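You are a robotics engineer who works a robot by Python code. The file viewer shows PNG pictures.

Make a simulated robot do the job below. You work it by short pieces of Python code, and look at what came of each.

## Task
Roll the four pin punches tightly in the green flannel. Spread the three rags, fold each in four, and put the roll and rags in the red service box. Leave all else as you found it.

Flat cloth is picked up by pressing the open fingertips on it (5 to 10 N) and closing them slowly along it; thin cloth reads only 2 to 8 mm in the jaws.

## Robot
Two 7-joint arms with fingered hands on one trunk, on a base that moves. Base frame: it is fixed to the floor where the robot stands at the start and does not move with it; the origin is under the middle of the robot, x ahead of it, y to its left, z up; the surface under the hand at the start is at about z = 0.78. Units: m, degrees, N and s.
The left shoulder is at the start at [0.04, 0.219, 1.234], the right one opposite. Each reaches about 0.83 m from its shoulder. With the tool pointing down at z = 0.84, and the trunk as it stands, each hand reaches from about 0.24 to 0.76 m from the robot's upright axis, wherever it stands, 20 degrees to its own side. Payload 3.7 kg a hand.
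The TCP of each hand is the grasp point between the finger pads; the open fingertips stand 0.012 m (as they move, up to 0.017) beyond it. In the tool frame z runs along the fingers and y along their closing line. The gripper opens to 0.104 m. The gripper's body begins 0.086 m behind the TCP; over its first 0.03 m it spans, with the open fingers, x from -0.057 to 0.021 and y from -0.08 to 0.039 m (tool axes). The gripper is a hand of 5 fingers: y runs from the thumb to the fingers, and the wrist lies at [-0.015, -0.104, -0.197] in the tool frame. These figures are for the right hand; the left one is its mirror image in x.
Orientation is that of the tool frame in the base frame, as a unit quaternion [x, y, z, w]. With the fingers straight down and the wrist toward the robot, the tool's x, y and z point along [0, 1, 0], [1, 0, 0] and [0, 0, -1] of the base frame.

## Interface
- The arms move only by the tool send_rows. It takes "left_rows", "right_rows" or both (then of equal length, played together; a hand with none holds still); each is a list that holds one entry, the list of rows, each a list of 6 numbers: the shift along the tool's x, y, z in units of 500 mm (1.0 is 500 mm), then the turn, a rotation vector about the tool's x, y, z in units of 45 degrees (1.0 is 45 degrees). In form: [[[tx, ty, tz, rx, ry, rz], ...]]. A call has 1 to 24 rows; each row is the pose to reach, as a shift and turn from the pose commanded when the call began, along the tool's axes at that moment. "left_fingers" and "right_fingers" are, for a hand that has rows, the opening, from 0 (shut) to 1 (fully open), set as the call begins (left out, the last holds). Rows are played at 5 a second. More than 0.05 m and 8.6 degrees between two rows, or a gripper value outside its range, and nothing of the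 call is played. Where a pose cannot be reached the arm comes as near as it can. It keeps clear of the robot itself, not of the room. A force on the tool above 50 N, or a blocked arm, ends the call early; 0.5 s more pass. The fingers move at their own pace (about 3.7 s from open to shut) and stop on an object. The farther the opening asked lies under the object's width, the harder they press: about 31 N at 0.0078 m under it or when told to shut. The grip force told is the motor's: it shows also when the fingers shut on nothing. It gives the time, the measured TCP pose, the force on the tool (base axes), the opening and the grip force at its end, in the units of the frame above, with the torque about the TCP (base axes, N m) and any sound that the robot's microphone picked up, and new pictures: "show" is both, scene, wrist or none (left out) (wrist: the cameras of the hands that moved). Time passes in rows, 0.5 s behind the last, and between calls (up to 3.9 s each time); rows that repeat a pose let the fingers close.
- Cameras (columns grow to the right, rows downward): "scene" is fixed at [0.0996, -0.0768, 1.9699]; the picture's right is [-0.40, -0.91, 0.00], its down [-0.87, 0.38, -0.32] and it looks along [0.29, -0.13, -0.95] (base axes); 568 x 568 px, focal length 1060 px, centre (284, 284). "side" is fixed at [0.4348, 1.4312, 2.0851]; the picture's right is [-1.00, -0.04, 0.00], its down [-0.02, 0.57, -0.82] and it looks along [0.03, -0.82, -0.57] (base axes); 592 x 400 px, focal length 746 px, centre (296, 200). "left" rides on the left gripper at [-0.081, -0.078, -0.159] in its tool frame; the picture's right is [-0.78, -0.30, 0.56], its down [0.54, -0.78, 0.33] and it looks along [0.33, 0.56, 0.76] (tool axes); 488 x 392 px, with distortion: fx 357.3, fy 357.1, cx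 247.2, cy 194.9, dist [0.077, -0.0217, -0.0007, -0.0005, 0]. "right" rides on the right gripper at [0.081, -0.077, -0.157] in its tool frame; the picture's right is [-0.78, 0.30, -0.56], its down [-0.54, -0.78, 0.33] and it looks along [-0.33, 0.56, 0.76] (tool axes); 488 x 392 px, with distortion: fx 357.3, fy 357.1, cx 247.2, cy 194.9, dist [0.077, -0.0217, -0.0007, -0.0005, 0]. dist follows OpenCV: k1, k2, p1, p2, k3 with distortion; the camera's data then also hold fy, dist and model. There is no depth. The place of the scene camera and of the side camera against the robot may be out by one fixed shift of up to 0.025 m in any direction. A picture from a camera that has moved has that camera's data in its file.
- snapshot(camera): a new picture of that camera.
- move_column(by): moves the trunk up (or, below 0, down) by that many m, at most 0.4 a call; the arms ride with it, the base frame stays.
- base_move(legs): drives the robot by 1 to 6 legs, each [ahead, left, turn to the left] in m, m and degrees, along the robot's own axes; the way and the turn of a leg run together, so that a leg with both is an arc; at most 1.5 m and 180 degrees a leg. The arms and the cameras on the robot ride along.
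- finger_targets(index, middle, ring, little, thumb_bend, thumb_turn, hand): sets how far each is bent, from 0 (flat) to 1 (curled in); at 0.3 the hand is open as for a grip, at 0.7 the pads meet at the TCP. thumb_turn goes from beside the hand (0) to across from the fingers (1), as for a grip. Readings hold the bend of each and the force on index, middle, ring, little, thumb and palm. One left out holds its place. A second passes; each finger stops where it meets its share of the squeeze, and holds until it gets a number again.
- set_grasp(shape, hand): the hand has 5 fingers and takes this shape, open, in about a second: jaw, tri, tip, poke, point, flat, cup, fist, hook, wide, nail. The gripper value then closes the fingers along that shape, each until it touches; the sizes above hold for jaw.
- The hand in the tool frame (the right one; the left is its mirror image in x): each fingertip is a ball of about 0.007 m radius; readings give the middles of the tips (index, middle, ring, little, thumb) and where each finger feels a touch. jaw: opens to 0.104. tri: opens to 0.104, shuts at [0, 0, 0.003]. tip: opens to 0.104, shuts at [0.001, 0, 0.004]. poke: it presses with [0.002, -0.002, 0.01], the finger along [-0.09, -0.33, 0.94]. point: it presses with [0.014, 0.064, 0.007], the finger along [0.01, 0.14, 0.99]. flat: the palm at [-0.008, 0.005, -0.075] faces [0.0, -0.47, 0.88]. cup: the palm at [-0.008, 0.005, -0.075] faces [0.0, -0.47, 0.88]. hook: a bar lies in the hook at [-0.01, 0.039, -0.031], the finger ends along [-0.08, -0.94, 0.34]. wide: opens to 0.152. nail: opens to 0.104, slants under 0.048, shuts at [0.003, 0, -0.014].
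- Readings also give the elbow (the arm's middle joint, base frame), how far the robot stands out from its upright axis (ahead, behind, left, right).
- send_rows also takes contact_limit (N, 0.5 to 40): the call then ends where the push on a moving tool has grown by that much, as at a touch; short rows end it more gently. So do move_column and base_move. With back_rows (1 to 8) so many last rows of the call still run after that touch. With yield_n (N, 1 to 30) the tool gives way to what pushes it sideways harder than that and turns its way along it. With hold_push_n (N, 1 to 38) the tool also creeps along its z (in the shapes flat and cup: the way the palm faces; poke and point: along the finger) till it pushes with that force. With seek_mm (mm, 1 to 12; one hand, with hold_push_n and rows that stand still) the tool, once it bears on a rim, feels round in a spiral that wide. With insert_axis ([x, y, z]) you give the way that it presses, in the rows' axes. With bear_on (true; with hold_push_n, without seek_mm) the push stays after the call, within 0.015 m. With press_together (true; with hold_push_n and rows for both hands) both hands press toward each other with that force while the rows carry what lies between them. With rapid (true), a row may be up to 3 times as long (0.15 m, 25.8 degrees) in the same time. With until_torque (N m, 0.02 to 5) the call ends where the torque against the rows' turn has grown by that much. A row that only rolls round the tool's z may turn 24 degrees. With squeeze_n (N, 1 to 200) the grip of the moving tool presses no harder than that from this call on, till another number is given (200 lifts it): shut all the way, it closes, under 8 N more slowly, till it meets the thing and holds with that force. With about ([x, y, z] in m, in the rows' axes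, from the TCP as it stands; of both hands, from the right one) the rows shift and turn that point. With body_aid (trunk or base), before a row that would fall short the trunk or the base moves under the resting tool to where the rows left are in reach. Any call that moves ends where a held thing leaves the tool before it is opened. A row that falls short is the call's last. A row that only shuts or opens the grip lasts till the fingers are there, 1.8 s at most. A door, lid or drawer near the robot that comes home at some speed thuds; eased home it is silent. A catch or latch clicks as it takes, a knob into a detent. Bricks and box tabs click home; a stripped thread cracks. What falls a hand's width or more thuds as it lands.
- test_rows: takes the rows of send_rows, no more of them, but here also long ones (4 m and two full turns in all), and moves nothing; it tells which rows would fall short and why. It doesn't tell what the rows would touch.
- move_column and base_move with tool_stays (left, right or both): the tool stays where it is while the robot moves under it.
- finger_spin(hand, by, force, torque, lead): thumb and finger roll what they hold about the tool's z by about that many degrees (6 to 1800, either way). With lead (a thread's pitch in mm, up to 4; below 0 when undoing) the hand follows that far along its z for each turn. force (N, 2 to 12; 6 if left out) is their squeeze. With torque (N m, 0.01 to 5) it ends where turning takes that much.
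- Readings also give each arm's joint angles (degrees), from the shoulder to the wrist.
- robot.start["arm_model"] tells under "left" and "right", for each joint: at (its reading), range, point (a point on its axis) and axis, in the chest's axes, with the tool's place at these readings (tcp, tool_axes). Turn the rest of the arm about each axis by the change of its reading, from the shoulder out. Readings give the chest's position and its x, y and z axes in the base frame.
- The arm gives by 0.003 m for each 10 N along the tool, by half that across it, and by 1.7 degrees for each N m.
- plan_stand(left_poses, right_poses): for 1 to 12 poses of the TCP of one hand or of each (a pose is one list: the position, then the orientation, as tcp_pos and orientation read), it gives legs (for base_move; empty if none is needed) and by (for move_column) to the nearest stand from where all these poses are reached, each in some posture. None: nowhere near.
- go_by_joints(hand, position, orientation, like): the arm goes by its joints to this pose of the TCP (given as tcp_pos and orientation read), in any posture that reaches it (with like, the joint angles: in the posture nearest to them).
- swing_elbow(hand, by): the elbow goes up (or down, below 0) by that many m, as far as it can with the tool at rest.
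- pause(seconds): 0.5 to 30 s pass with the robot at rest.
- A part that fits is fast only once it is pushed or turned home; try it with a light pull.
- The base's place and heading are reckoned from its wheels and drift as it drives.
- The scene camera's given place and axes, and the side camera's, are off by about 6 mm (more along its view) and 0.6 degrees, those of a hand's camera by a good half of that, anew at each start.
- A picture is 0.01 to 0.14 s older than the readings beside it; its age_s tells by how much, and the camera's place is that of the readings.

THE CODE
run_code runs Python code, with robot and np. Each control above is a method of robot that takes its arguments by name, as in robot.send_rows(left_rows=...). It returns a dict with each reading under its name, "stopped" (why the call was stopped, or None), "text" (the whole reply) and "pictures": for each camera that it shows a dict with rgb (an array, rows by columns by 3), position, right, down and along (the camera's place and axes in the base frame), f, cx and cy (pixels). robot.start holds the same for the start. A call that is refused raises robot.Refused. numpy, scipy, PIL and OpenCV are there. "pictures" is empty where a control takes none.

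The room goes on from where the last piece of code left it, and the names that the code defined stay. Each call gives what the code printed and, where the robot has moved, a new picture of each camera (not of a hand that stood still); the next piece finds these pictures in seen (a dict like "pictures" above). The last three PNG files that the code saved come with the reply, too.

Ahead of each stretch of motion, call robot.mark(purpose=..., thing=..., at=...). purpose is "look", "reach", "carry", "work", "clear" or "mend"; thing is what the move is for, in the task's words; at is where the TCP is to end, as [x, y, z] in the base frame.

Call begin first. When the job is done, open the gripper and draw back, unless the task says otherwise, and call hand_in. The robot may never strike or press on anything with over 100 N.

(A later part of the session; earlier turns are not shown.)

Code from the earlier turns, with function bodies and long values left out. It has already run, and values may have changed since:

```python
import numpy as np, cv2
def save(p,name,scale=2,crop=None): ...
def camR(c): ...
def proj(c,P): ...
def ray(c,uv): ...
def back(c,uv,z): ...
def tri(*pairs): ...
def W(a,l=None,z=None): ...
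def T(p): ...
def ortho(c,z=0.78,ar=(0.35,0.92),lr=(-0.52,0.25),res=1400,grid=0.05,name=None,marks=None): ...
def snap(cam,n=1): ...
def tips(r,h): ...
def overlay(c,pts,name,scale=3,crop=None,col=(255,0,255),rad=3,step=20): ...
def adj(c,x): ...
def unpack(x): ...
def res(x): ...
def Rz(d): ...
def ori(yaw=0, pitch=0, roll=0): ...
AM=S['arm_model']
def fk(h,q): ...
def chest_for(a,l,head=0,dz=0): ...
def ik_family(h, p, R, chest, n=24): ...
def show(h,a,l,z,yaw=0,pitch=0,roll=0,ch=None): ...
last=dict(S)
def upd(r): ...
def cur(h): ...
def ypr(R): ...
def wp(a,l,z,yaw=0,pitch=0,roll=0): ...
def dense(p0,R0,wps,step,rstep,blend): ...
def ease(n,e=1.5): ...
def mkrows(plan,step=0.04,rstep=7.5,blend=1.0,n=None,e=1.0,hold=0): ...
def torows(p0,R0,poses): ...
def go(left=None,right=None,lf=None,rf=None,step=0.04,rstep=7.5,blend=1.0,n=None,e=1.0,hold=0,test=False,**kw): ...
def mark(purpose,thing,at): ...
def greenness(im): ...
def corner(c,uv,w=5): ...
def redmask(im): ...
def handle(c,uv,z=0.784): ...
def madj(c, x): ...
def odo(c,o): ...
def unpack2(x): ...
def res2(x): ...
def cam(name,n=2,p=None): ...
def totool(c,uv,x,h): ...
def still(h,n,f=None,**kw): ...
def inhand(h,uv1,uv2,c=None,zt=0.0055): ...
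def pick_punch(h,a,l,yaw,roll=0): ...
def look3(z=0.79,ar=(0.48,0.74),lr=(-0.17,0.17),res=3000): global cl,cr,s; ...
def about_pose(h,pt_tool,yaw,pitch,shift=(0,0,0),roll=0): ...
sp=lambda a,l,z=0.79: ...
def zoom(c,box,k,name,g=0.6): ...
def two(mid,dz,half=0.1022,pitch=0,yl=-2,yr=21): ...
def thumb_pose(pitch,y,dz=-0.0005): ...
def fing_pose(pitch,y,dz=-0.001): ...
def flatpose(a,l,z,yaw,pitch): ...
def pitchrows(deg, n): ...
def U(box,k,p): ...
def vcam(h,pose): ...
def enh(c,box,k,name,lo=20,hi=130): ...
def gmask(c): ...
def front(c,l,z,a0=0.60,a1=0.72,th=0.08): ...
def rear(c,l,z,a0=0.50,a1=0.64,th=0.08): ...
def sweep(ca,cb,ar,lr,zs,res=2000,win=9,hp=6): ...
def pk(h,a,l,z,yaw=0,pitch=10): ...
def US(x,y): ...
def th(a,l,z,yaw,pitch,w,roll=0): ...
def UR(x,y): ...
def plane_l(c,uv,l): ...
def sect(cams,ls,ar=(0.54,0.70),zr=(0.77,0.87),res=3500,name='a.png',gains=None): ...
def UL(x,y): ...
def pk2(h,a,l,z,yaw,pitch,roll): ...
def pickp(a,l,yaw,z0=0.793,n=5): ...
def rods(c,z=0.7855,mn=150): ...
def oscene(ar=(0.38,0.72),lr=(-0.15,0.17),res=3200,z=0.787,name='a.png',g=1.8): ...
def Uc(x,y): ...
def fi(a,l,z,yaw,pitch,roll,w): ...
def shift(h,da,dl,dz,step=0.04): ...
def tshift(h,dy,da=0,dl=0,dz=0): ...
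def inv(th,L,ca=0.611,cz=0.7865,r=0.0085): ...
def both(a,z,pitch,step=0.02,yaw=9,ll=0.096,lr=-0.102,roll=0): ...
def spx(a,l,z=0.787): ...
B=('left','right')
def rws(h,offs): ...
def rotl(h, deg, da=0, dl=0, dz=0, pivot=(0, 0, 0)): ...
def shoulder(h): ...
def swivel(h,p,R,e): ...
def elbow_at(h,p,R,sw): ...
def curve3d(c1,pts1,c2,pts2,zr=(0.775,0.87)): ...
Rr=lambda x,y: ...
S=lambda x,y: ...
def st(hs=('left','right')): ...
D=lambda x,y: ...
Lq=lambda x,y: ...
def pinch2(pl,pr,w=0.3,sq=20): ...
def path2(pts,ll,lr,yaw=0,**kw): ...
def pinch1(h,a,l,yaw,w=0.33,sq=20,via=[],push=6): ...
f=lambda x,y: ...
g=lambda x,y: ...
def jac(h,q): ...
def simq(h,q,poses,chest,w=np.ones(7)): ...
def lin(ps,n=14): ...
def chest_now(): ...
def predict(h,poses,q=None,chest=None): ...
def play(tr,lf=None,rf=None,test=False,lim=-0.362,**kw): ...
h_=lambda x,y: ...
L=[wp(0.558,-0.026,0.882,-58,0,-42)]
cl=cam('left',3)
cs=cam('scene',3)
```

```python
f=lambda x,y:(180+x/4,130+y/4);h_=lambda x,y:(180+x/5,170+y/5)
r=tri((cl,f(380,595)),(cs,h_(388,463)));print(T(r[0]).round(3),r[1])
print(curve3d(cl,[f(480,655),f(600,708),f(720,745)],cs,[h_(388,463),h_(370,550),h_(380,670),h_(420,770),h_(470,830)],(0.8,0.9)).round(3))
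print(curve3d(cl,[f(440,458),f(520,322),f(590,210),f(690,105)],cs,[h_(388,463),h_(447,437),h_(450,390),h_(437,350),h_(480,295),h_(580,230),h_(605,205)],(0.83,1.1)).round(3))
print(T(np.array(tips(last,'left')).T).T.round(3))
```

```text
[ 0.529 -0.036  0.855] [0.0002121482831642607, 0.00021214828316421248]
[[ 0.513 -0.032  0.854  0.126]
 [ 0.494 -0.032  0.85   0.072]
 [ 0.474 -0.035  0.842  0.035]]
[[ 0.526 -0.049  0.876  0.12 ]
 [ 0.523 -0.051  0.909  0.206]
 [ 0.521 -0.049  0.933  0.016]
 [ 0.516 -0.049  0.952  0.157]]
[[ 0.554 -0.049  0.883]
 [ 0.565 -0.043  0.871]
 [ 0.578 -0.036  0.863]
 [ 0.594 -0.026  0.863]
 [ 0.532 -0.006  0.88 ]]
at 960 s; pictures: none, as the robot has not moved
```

```python
go(left=[wp(0.538,-0.035,0.874,-57,0,-42),wp(0.510,-0.039,0.870,-57,0,-42)],step=0.012)
st('left')
cl=cam('left',1);enh(cl,(180,130,440,392),3,'b.png',0,200)
still('left',9,0.0,squeeze_n=20);st('left')
cl=cam('left',1);enh(cl,(180,130,440,392),3,'c.png',0,200)
```

```text
left tcp [ 0.5105 -0.0406  0.8695] ypr [-57.   -0.2 -42.3] F [-0.8 -0.3  0.9] w 0.0322 gf 0.1 ff [0.0, 0.0, 0.0, 0.0, 0.0, 0.1] elbow [0.366 0.273 1.156] q [78.6, -0.2, -125.4, 42.1, -2.5, 48.4, 133.6]
   t 961.7 stopped None
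left tcp [ 0.5102 -0.0405  0.8696] ypr [-57.   -0.2 -42.3] F [-0.8 -0.3  1.7] w 0.0 gf 19.9 ff [0.1, 0.0, 0.1, 0.1, 0.1, 0.0] elbow [0.366 0.273 1.156] q [78.6, -0.2, -125.4, 42.2, -2.5, 48.4, 133.6]
   t 966.0 stopped None
at 966 s; pictures: scene, left, side, b.png, c.png
```

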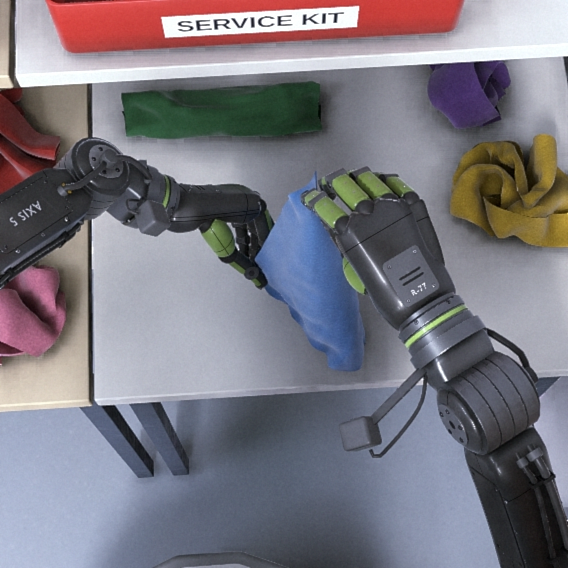

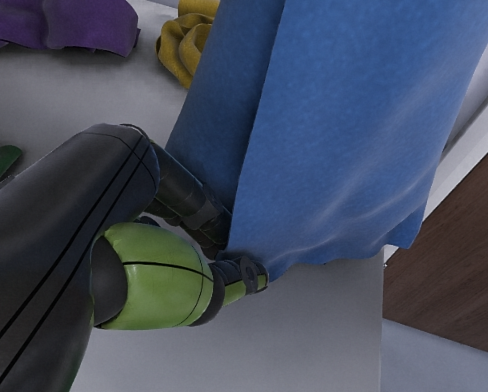

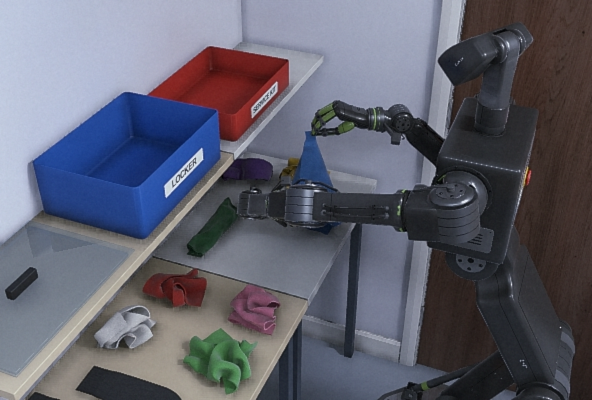

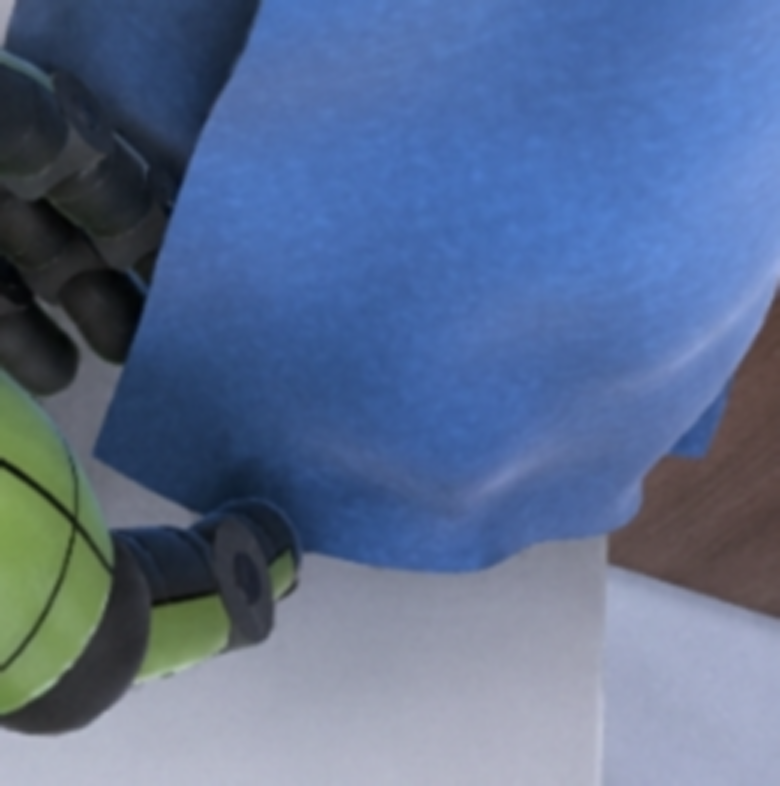

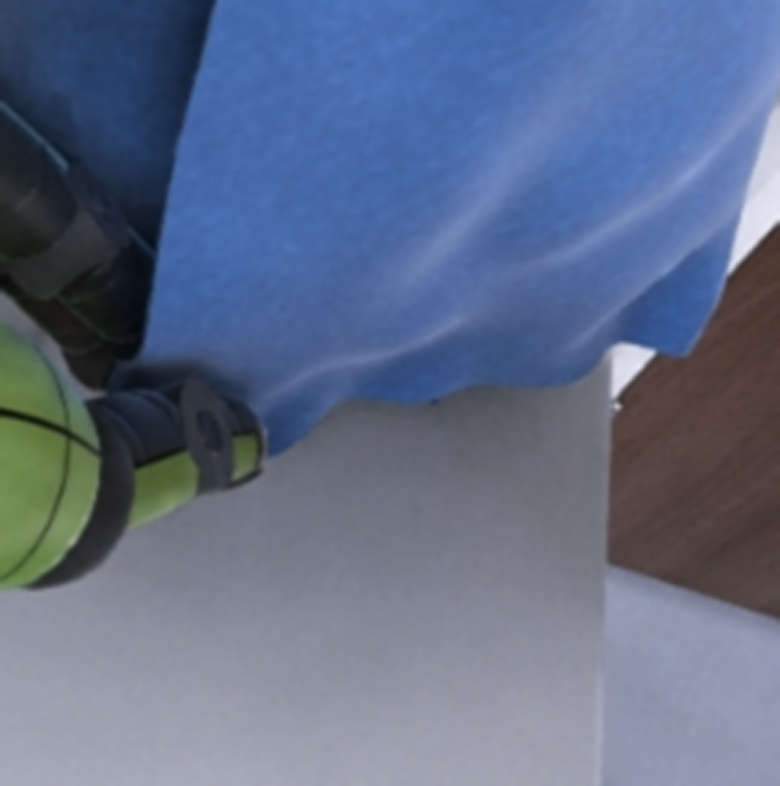

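```python
mark('work','blue rag',[0.485,0.09,1.05])
L=[wp(0.505,0.01,0.895,-45,6,-36),wp(0.495,0.06,0.955,-26,22,-22),wp(0.487,0.085,1.015,-10,38,-8),wp(0.485,0.09,1.05,0,48,0)]
R=[wp(0.486,-0.10,1.102,22,55,0),wp(0.485,-0.118,1.085,14,53,0),wp(0.485,-0.132,1.063,5,50,0),wp(0.485,-0.137,1.05,0,48,0)]
tr=mkrows({'left':L,'right':R},0.03,6)
print(np.array([np.linalg.norm(a[0]-b[0]) for a,b in zip(tr['left'],tr['right'])]).round(3))
play(tr,test=True)
```

```text
[0.243 0.238 0.234 0.229 0.225 0.221 0.219 0.218 0.217 0.216 0.216 0.218 0.219 0.221 0.223 0.225 0.227]
left elbow l min 0.295 max 0.454 zmax 1.238 wrist l min 0.105 q end [  90.   15. -119.  128.   -3. -112.  116.] margin [ 76.  27.  22.  14. 157.   3.  39.]
right elbow l min -0.289 max -0.144 zmax 0.945 wrist l min -0.210 q end [ -6.  -1.   2. 141.   1. -50.  -2.] margin [ 60.  22. 143.   2. 121.  65. 167.]
['every row is in reach', 'left fingertips at the last pose, as now bent (base frame): [[0.491, -0.089, 1.052], [0.493, -0.078, 1.049], [0.494, -0.058, 1.05], [0.492, -0.041, 1.06], [0.484, -0.084, 1.044]]', 'right fingertips at the last pose, as now bent (base frame): [[0.417, -0.293, 1.054], [0.407, -0.308, 1.052], [0.4, -0.323, 1.053], [0.387, -0.335, 1.062], [0.407, -0.298, 1.052]]']
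at 966 s; pictures: scene, side
```

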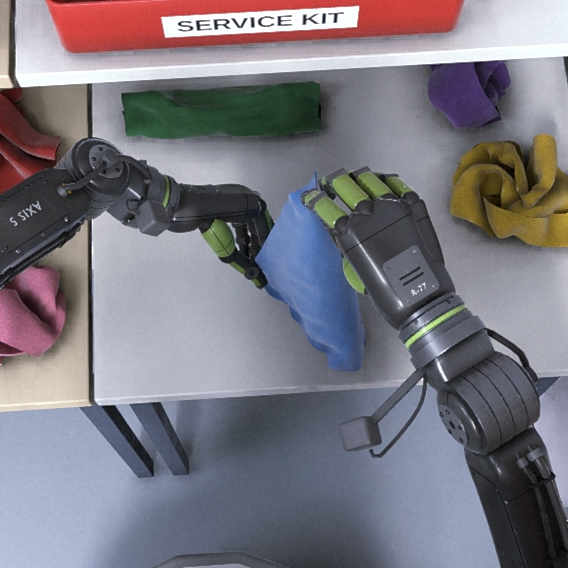

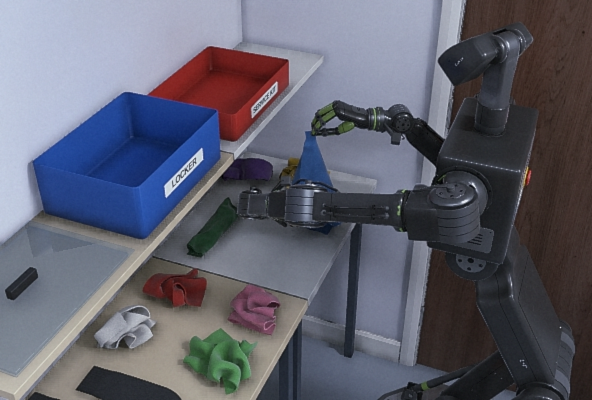

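```python
upd(robot.swing_elbow(hand='left',by=-0.09));st('left')
tr=mkrows({'left':L,'right':R},0.03,6)
play(tr,test='q')
play(tr);st()
```

```text
left tcp [ 0.51   -0.0401  0.87  ] ypr [-57.2  -0.1 -42.2] F [-0.8 -0.4  2.2] w 0.0 gf 20.1 ff [0.0, 0.0, 0.0, 0.0, 0.1, 0.0] elbow [0.332 0.284 1.071] q [58.4, 2.1, -67.0, 42.3, -72.4, 61.9, 154.7]
   t 968.2 stopped None
left elbow l min 0.307 max 0.464 zmax 1.076 wrist l min 0.105 q end [  33.   17.  -66.  128. -220.   88.  240.] margin [ 98.  29.  73.  14. -56.  27. -71.]
right elbow l min -0.289 max -0.144 zmax 0.945 wrist l min -0.210 q end [ -6.  -1.   2. 141.   1. -50.  -2.] margin [ 60.  22. 143.   2. 121.  65. 167.]
left tcp [0.484  0.0896 1.0504] ypr [ 0.  48.1  0. ] F [ 0.6  0.4 -0.5] w 0.0 gf 20.2 ff [0.0, 0.0, 0.0, 0.0, 0.0, 0.1] elbow [0.37  0.344 1.24 ] q [93.7, 12.8, -121.6, 128.1, 0.5, -112.3, 120.9]
right tcp [ 0.4841 -0.136   1.05  ] ypr [-0.1 48.1  0.4] F [0.4 0.3 0.7] w 0.001 gf 20.0 ff [0.1, 0.0, 0.0, 0.1, 0.0, 0.0] elbow [ 0.048 -0.206  0.917] q [-6.4, 10.3, -4.2, 141.7, -6.5, -50.4, 14.6]
   t 972.7 stopped None
at 973 s; pictures: scene, right, left, side
```

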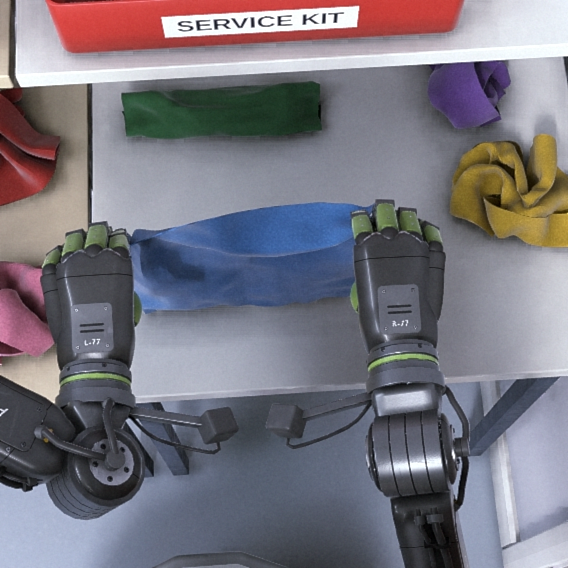

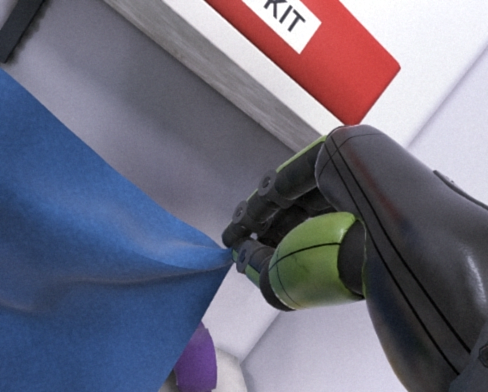

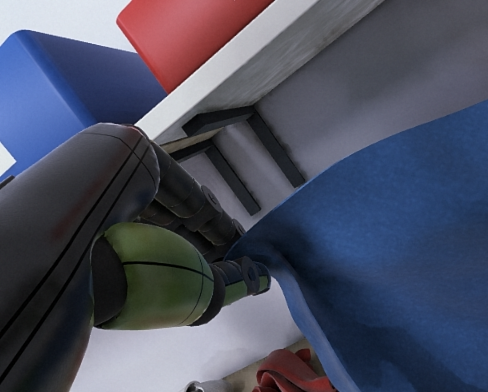

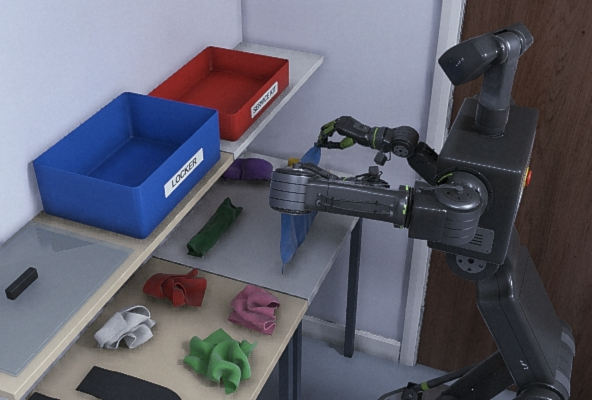

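```python
mark('work','blue rag',[0.372,0.095,0.835])
upd(robot.swing_elbow(hand='left',by=-0.2));st('left')
upd(robot.base_move(legs=[[-0.105,0,0]]));st()
path2([(0.372,0.95,36),(0.372,0.83,24)],0.095,-0.143,step=0.035,test='q')
```

```text
left tcp [0.4836 0.0903 1.0505] ypr [ 0.1 48.2 -0.1] F [ 0.4  0.4 -0.1] w 0.0 gf 20.0 ff [0.0, 0.1, 0.1, 0.0, 0.2, 0.0] elbow [0.292 0.391 1.042] q [50.7, 22.1, -82.7, 128.1, -31.9, -99.3, 75.9]
   t 975.1 stopped None
left tcp [0.3801 0.0895 1.0504] ypr [ 0.  48.1  0. ] F [ 0.5 -0.   0. ] w 0.0 gf 19.8 ff [0.0, 0.0, 0.1, 0.0, 0.0, 0.0] elbow [0.189 0.39  1.042] q [50.8, 22.0, -82.7, 128.0, -31.7, -99.4, 75.9]
right tcp [ 0.381  -0.1362  1.0505] ypr [-0.1 48.1  0.4] F [ 0.4 -0.2  0.8] w 0.001 gf 19.8 ff [0.1, 0.0, 0.0, 0.1, 0.0, 0.0] elbow [-0.056 -0.207  0.918] q [-6.4, 10.3, -4.2, 141.5, -6.5, -50.2, 14.6]
   t 977.1 stopped None
left elbow l min 0.392 max 0.402 zmax 1.038 wrist l min 0.105 q end [ 39.  23. -85. 107. -20. -82.  88.] margin [105.  45.  62.  17. 133.  17.  84.]
right elbow l min -0.212 max -0.208 zmax 0.923 wrist l min -0.158 q end [-12.  11.  -6. 116.  -4. -43.  15.] margin [ 53.  34. 141.   4. 158.  65. 157.]
at 977 s; pictures: scene, right, left, side
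```

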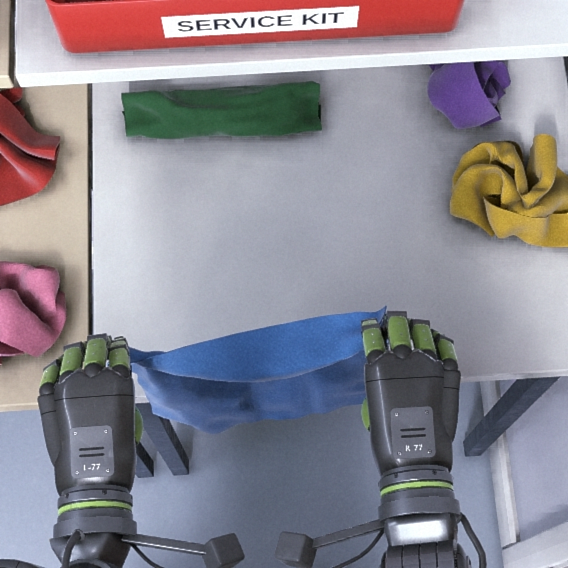

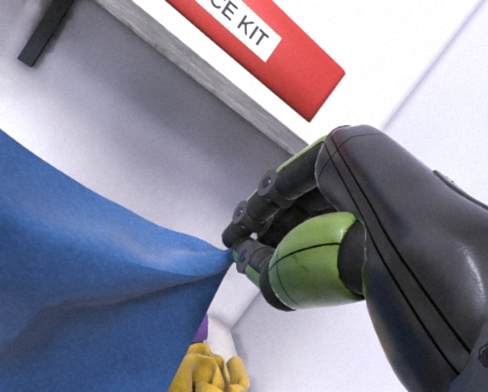

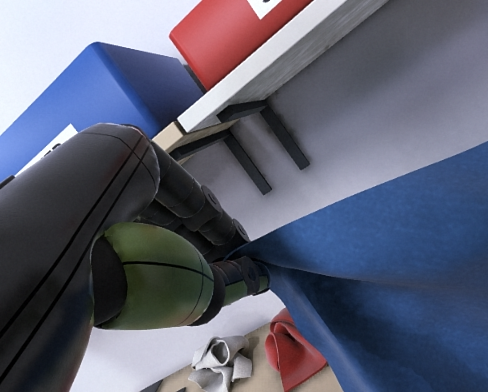

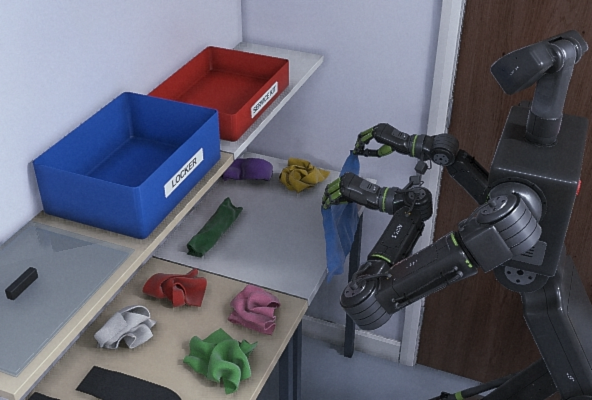

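```python
mark('work','blue rag',[0.68,0.095,0.805])
path2([(0.366,0.95,36),(0.366,0.83,24)],0.095,-0.143,step=0.035);st()
cs=cam('scene',1);enh(cs,(80,280,440,568),2.5,'a.png',0,200)
path2([(0.42,0.806,20),(0.49,0.803,14)],0.095,-0.143,step=0.025)
upd(robot.base_move(legs=[[0.105,0,0]]));st()
path2([(0.675,0.80,8)],0.095,-0.143,step=0.025);st()
cs=cam('scene',2)
oscene((0.36,0.76),(-0.25,0.17),2200,0.782,'b.png',1.5)
```

```text
left tcp [0.3665 0.0947 0.8347] ypr [ 0.4 24.2 -0.2] F [ 0.4 -0.8  0.1] w 0.0 gf 19.7 ff [0.0, 0.0, 0.0, 0.1, 0.0, 0.0] elbow [0.139 0.398 0.997] q [38.3, 23.7, -85.6, 108.1, -21.4, -82.9, 88.4]
right tcp [ 0.3661 -0.143   0.83  ] ypr [-0.  24.1  0.3] F [0.1 0.5 0.8] w 0.001 gf 19.7 ff [0.0, 0.0, 0.0, 0.0, 0.0, 0.1] elbow [-0.094 -0.222  0.925] q [-13.6, 13.3, -7.4, 118.0, -6.0, -43.1, 19.6]
   t 979.9 stopped None
left tcp [0.5947 0.0956 0.8075] ypr [ 0.1 13.9  0.3] F [ 0.2 -0.8  0.3] w 0.0 gf 20.2 ff [0.0, 0.0, 0.1, 0.0, 0.1, 0.1] elbow [0.292 0.357 1.028] q [48.6, 15.6, -78.2, 79.5, 0.9, -63.4, 77.6]
right tcp [ 0.5946 -0.1429  0.8024] ypr [-0.1 14.  -0.2] F [0.1 0.1 0.8] w 0.001 gf 20.1 ff [0.0, 0.1, 0.1, 0.0, 0.0, 0.0] elbow [ 0.157 -0.212  0.933] q [13.8, 12.1, -11.4, 89.8, 2.2, -51.2, 15.2]
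   t 984.8 stopped None
left tcp [0.6755 0.0945 0.8053] ypr [ 0.1  8.1 -0. ] F [-0.2 -0.7  0.3] w 0.0 gf 20.3 ff [0.0, 0.0, 0.0, 0.0, 0.0, 0.0] elbow [0.326 0.297 1.061] q [56.7, 4.5, -74.7, 50.4, 16.2, -49.9, 63.4]
right tcp [ 0.6751 -0.1431  0.8006] ypr [-0.1  7.8  0. ] F [0.1 0.4 0.7] w 0.001 gf 19.8 ff [0.0, 0.0, 0.0, 0.0, 0.0, 0.0] elbow [ 0.252 -0.209  0.982] q [33.8, 12.4, -18.8, 64.2, 9.6, -50.1, 15.3]
   t 986.7 stopped None
at 987 s; pictures: scene, right, left, side, a.png, b.png
```

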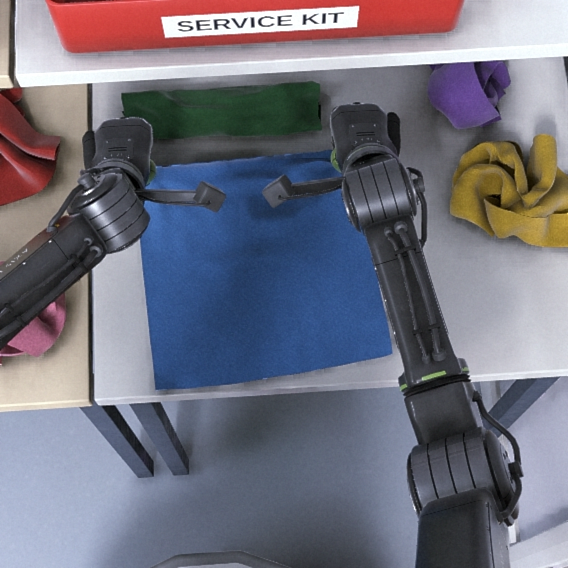

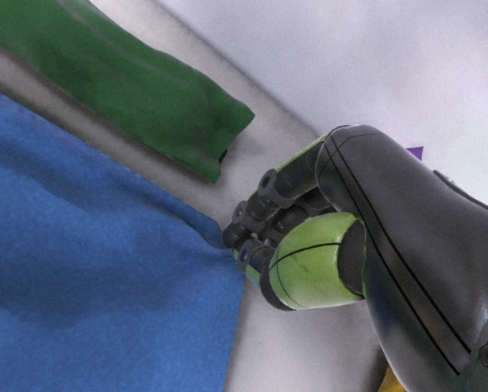

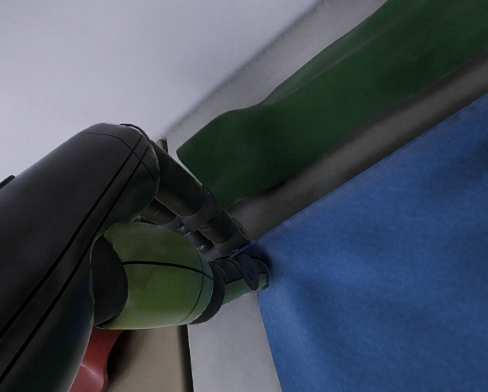

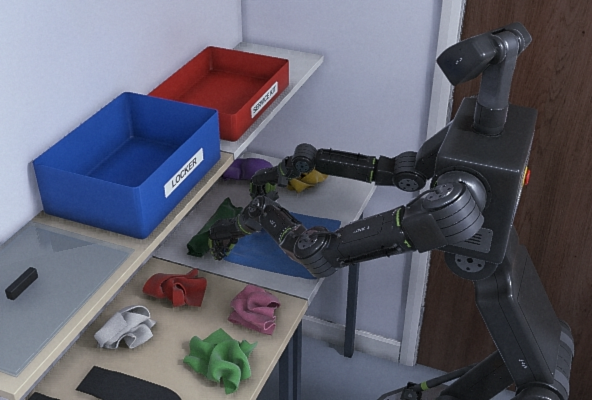

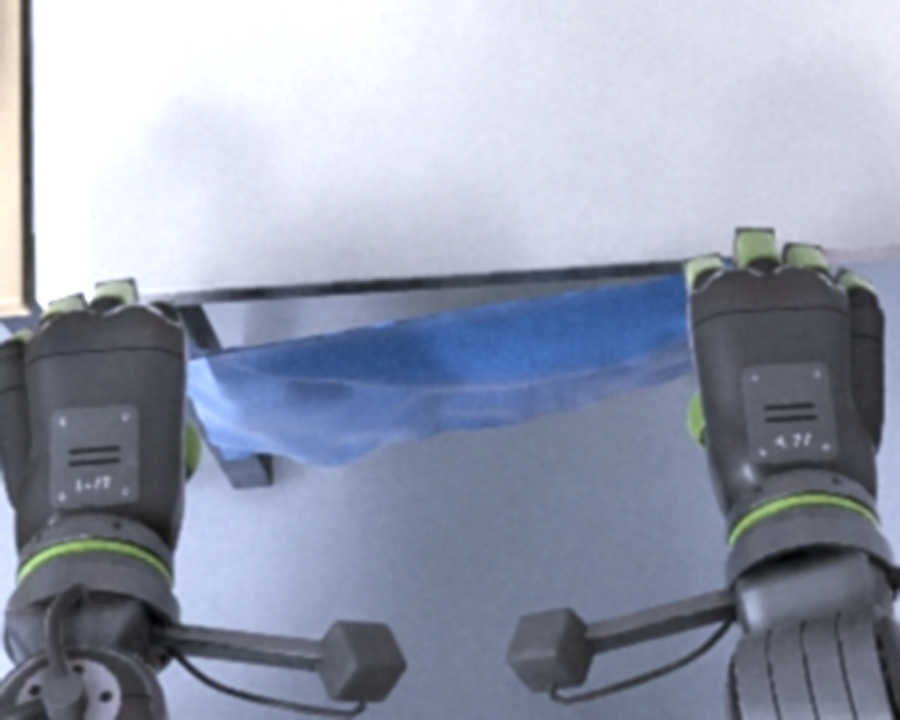

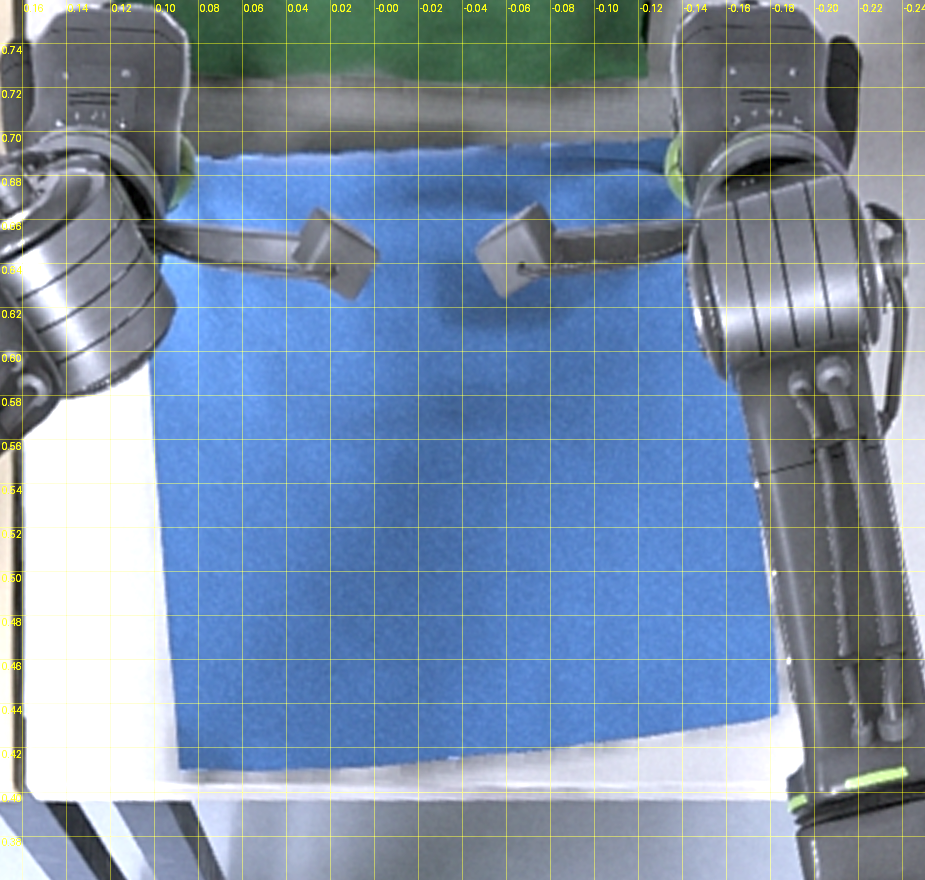

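```python
mark('clear','blue rag',[0.55,0.13,0.86])
still(B,3,0.22)
go(left=[wp(0.677,0.105,0.83,0,8,0)+(0.015,),wp(0.64,0.135,0.87,0,6,0),wp(0.55,0.135,0.87,0,4,0)],
   right=[wp(0.677,-0.153,0.825,0,8,0)+(0.015,),wp(0.64,-0.20,0.865,0,6,0),wp(0.56,-0.21,0.865,0,4,0)],lf=0.3,rf=0.3,step=0.035)
st()
cs=cam('scene',3);cl=cam('left',2);cr=cam('right',2)
oscene((0.38,0.74),(-0.25,0.17),2300,0.782,'b.png',1.5)
```

```text
left tcp [0.5498 0.136  0.8702] ypr [-0.2  3.8  0. ] F [ 0.2 -0.2  0.5] w 0.0304 gf 0.1 ff [0.0, 0.1, 0.0, 0.0, 0.0, 0.0] elbow [0.295 0.413 1.06 ] q [53.4, 26.1, -74.2, 98.0, 19.7, -76.2, 69.7]
right tcp [ 0.5597 -0.2102  0.8642] ypr [ 0.3  4.  -0.3] F [ 0.4 -0.1  0.7] w 0.0291 gf 0.1 ff [0.0, 0.0, 0.1, 0.0, 0.0, 0.1] elbow [ 0.167 -0.291  0.966] q [17.3, 27.1, -10.6, 100.4, 20.2, -71.4, 15.1]
   t 990.8 stopped None
at 991 s; pictures: scene, right, left, side, b.png
```

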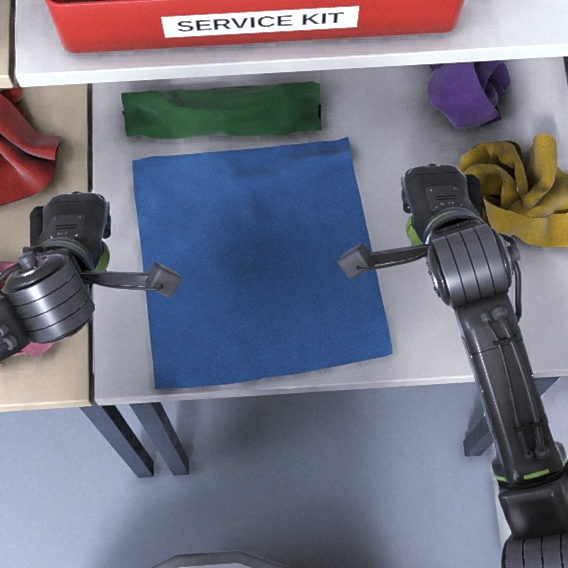

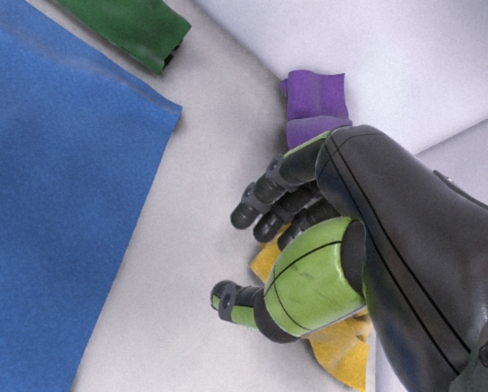

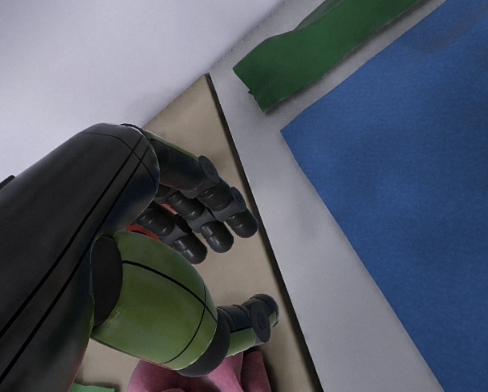

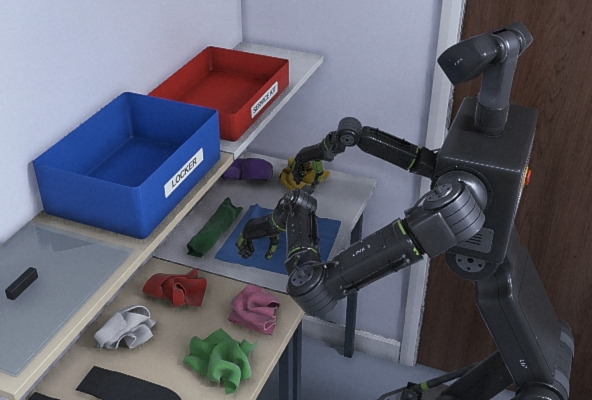

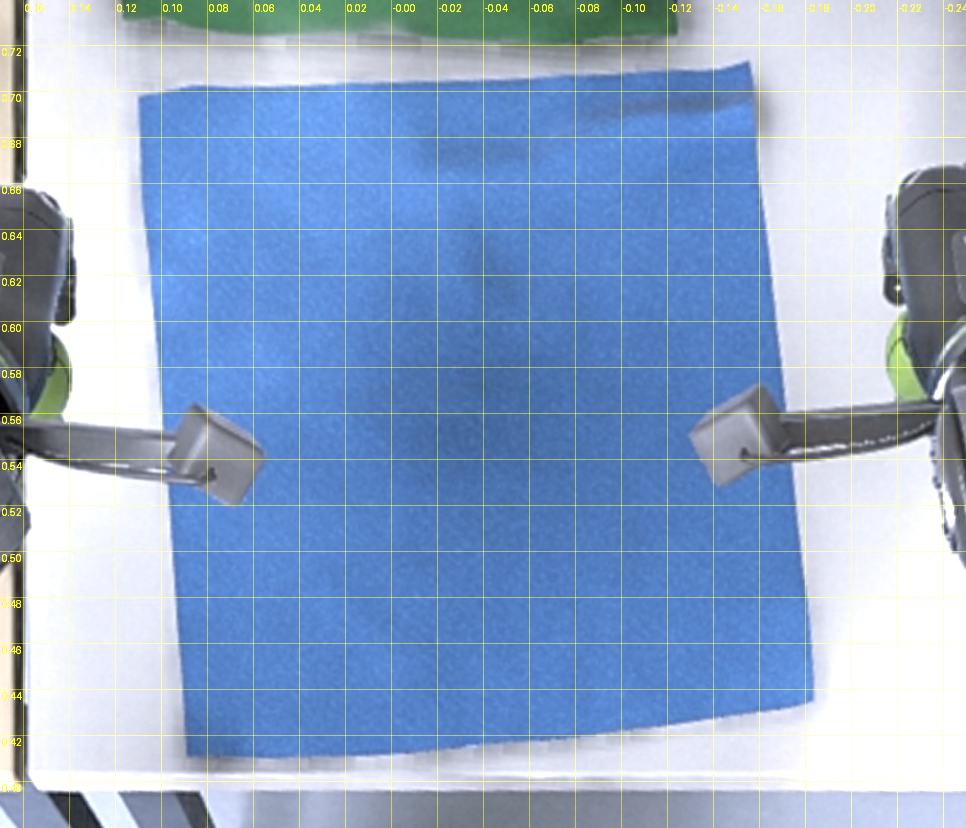

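```python
def pair(ca,cl_,z,th,d,mode,pl=0,pr=0):
    # th: direction (deg) from the right hand to the left hand; mode 'A': left near/right far at start (th=180), 'B': left far (th=0)
    u=np.array([np.cos(np.radians(th)),np.sin(np.radians(th))])*d/2
    yl,yr=(th-270,th-90) if mode=='A' else (th-90,th+90)
    return wp(ca+u[0],cl_+u[1],z+0.005,yl,pl,0),wp(ca-u[0],cl_-u[1],z,yr,pr,0)
def tst(PP,pre):
    L=pre[0]+[p[0] for p in PP];R=pre[1]+[p[1] for p in PP]
    for h,w in (('left',L),('right',R)):
        f,Ln=dense(*cur(h),w,0.02,5,0.01)
        ps=[f(s) for s in np.linspace(0,Ln,int(Ln)+2)]
        Q,P=predict(h,ps);rg=np.array(AM[h]['range'])
        print(h,'margin',np.minimum(Q-rg[:,0],rg[:,1]-Q).min(0).round(0),'qend',Q[-1].round(0),'elbow l min',P[:,3,1].min().round(3))
    r=robot.test_rows(left_rows=[torows(*cur('left'),L)],right_rows=[torows(*cur('right'),R)]);print(r['text'][:900])
d=0.113
A=[pair(0.485,-0.03,0.83,180,d,'A'),pair(0.485,-0.03,0.79,180,d,'A'),pair(0.485,-0.03,0.94,180,d,'A'),pair(0.43,-0.03,0.94,150,d,'A'),pair(0.38,-0.03,0.94,120,d,'A',0,15),pair(0.36,-0.03,0.92,100,d,'A',-5,30),pair(0.36,-0.03,0.82,100,d,'A',-5,22),pair(0.45,-0.03,0.80,100,d,'A',-5,10),pair(0.545,-0.03,0.80,105,d,'A',-5,0)]
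tst(A,([wp(0.48,0.08,0.86,-45,0,0)],[wp(0.55,-0.13,0.86,45,0,0)]))
Bm=[pair(0.485,-0.03,0.83,0,d,'B'),pair(0.485,-0.03,0.79,0,d,'B'),pair(0.485,-0.03,0.94,0,d,'B'),pair(0.43,-0.03,0.94,30,d,'B'),pair(0.38,-0.03,0.94,60,d,'B',15,0),pair(0.36,-0.03,0.92,80,d,'B',25,-5),pair(0.36,-0.03,0.82,80,d,'B',15,-5),pair(0.45,-0.03,0.80,80,d,'B',5,-5),pair(0.545,-0.03,0.80,75,d,'B',0,-5)]
tst(Bm,([wp(0.55,0.08,0.86,-45,0,0)],[wp(0.48,-0.13,0.86,45,0,0)]))
```

```text
left margin [96.  1. 52.  4. 55. 21. 32.] qend [  68.  -22.  -92.    6.  103.  -94. -140.] elbow l min 0.152
right margin [ 34.  36. 112.  -0.  92.  24.  98.] qend [ 20.  13. -18.  89.  16. -67.   4.] elbow l min -0.326
left hand would fall short: row 10 (row 10: the arm is stretched; short by 0.05 m and 3.0 degrees; no clear posture reaches the last pose from here; it does with the base 0.071 m ahead and -0.071 to the left; it does with the tool turned by [-3.0, -30.0, 0.0] degrees about the base axes; with body_aid the robot looks for a place from which the rows are in reach)
left fingertips at the last pose, as now bent (base frame): [[0.485, -0.153, 0.799], [0.483, -0.17, 0.799], [0.481, -0.187, 0.803], [0.477, -0.201, 0.815], [0.53, -0.164, 0.804]]
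right fingertips at the last pose, as now bent (base frame): [[0.519, -0.269, 0.797], [0.518, -0.286, 0.797], [0.517, -0.303, 0.801], [0.517, -0.318, 0.813], [0.474, -0.271, 0.798]]
left margin [96. 19. 49. 16. 69. 12. 83.] qend [ 58.   8. -86.  73.  27. -59.  62.] elbow l min 0.249
right margin [81. 30. 90. 26. 71. -6. 25.] qend [  60.    7.  -57.   28.   68. -104. -147.] elbow l min -0.329
every row is in reach
left fingertips at the last pose, as now bent (base frame): [[0.549, -0.19, 0.801], [0.559, -0.176, 0.801], [0.569, -0.162, 0.805], [0.578, -0.152, 0.817], [0.515, -0.158, 0.802]]
right fingertips at the last pose, as now bent (base frame): [[0.448, -0.255, 0.795], [0.457, -0.241, 0.795], [0.467, -0.227, 0.799], [0.473, -0.213, 0.811], [0.488, -0.276, 0.8]]
at 991 s; pictures: scene, side
```

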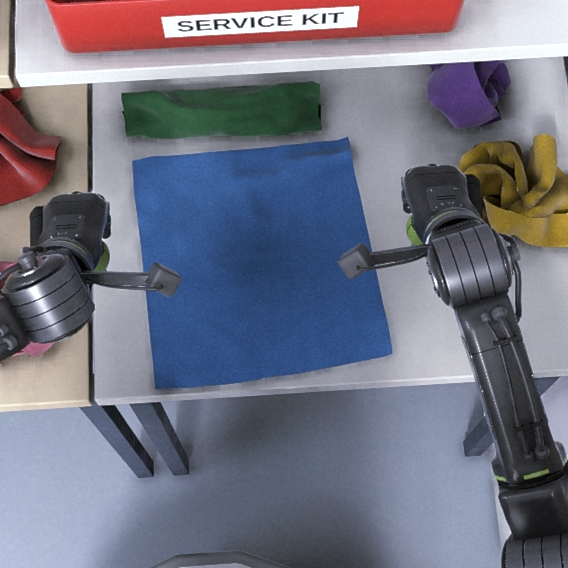

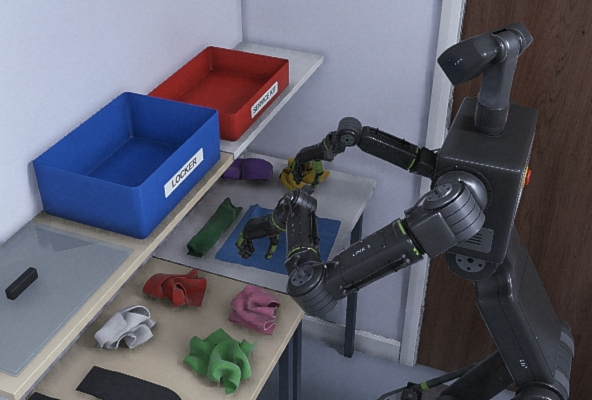

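```python
mark('reach','blue rag',[0.556,0.083,0.795])
pinch2((0.556,0.083,4.5),(0.577,-0.153,4.5))
mark('work','blue rag',[0.548,0.088,0.803])
go(left=[wp(0.556,0.083,0.86,4,0,0),wp(0.535,0.086,0.95,1,16,0)],right=[wp(0.575,-0.152,0.855,4,0,0),wp(0.54,-0.149,0.945,1,16,0)],step=0.022)
st()
cs=cam('scene',1);enh(cs,(80,150,440,440),2.5,'a.png',0,200)
```

```text
left tcp [0.557  0.0829 0.7943] ypr [ 4.5  0.5 -0.1] F [-0.5  0.2  5.9] w 0.0307 gf 0.0 ff [0.1, 0.0, 0.0, 0.0, 0.1, 0.0] elbow [0.3   0.34  1.032] q [49.8, 12.4, -77.0, 78.1, 15.0, -71.6, 74.6]
right tcp [ 0.5778 -0.1528  0.7892] ypr [4.5 0.3 0.5] F [-0.6  0.4  6.2] w 0.0294 gf 0.0 ff [0.0, 0.1, 0.0, 0.0, 0.1, 0.0] elbow [ 0.19  -0.248  0.957] q [21.0, 19.4, -17.8, 84.8, 16.9, -62.8, 12.8]
   t 993.7 stopped None
left tcp [0.5353 0.086  0.9477] ypr [ 1.  15.7 -0.1] F [ 0.5 -0.5  0.1] w 0.0 gf 19.4 ff [0.1, 0.0, 0.0, 0.0, 0.1, 0.0] elbow [0.313 0.382 1.066] q [56.2, 20.1, -75.4, 108.1, 8.2, -89.5, 76.4]
right tcp [ 0.5407 -0.1491  0.942 ] ypr [ 0.7 15.6 -0.3] F [ 0.3 -0.1  0.2] w 0.0 gf 20.3 ff [0.0, 0.0, 0.0, 0.1, 0.0, 0.0] elbow [ 0.158 -0.27   0.952] q [14.7, 23.2, -12.9, 118.8, 9.5, -76.3, 22.2]
   t 999.6 stopped None
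at 1000 s; pictures: scene, right, left, side, a.png
```

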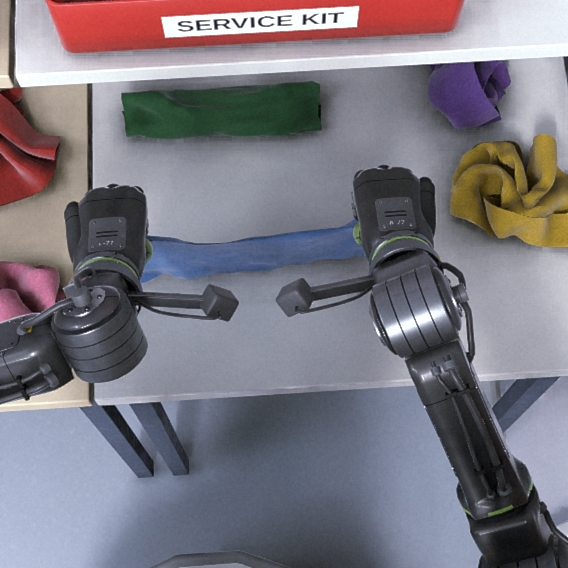

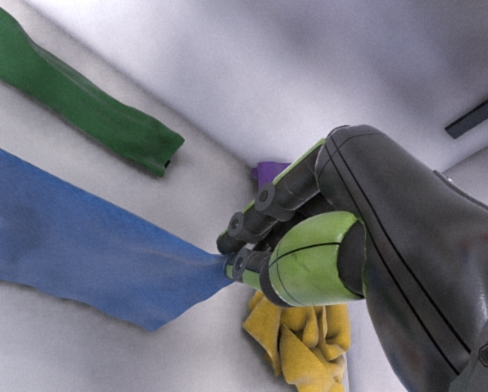

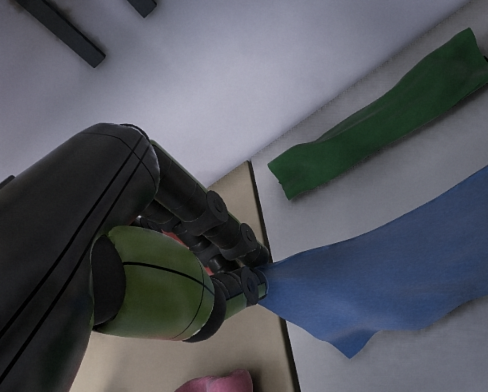

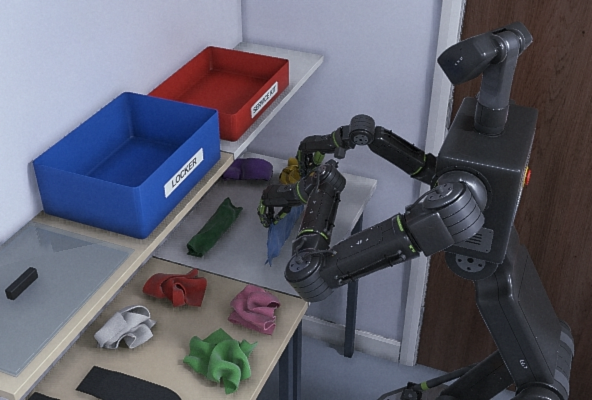

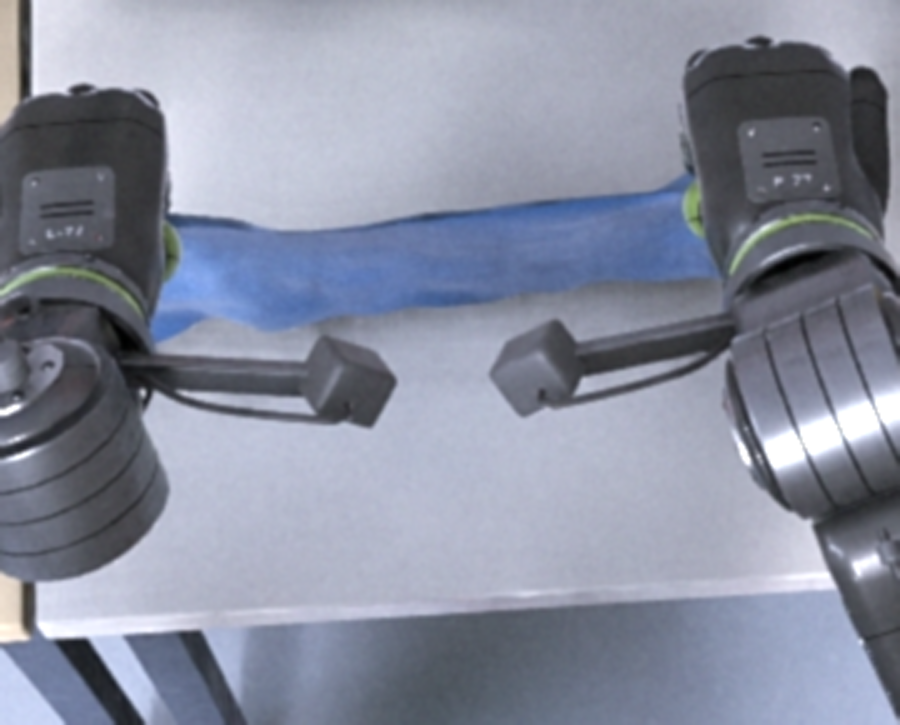

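```python
ll,lr=0.088,-0.147
path2([(0.43,0.94,38),(0.374,0.915,48),(0.364,0.86,38),(0.368,0.815,26)],ll,lr,step=0.035);st()
path2([(0.42,0.803,22),(0.50,0.80,8),(0.548,0.798,-8)],ll,lr,step=0.022);st()
cs=cam('scene',2)
oscene((0.36,0.70),(-0.25,0.17),2300,0.782,'b.png',1.5)
```

```text
left tcp [0.3685 0.0885 0.8193] ypr [ 0.1 26.2  0. ] F [ 0.3 -0.1  0.1] w 0.0 gf 20.1 ff [0.0, 0.0, 0.0, 0.1, 0.1, 0.0] elbow [0.184 0.397 0.959] q [25.1, 23.4, -90.6, 115.7, -38.3, -91.6, 88.7]
right tcp [ 0.3684 -0.1473  0.8155] ypr [ 0.3 26.4 -0.1] F [0.1 0.5 0.6] w 0.0 gf 20.0 ff [0.1, 0.0, 0.1, 0.1, 0.0, 0.1] elbow [-0.095 -0.24   0.969] q [-35.1, 16.4, -7.1, 126.7, -20.1, -30.2, 33.0]
   t 1004.1 stopped None
left tcp [0.548  0.0881 0.8012] ypr [-0.1 -8.2 -0. ] F [ 0.1 -0.7  0.7] w 0.0 gf 20.4 ff [0.0, 0.0, 0.1, 0.1, 0.1, 0.0] elbow [0.297 0.34  1.027] q [48.4, 12.3, -68.5, 77.4, 23.7, -74.4, 60.0]
right tcp [ 0.5479 -0.1469  0.7966] ypr [ 0.1 -8.2  0. ] F [0.5 0.5 0.7] w 0.0 gf 20.3 ff [0.0, 0.0, 0.0, 0.0, 0.0, 0.1] elbow [ 0.194 -0.245  0.956] q [21.7, 18.7, -18.5, 88.9, 15.4, -76.4, 18.1]
   t 1007.5 stopped None
at 1008 s; pictures: scene, right, left, side, b.png
```

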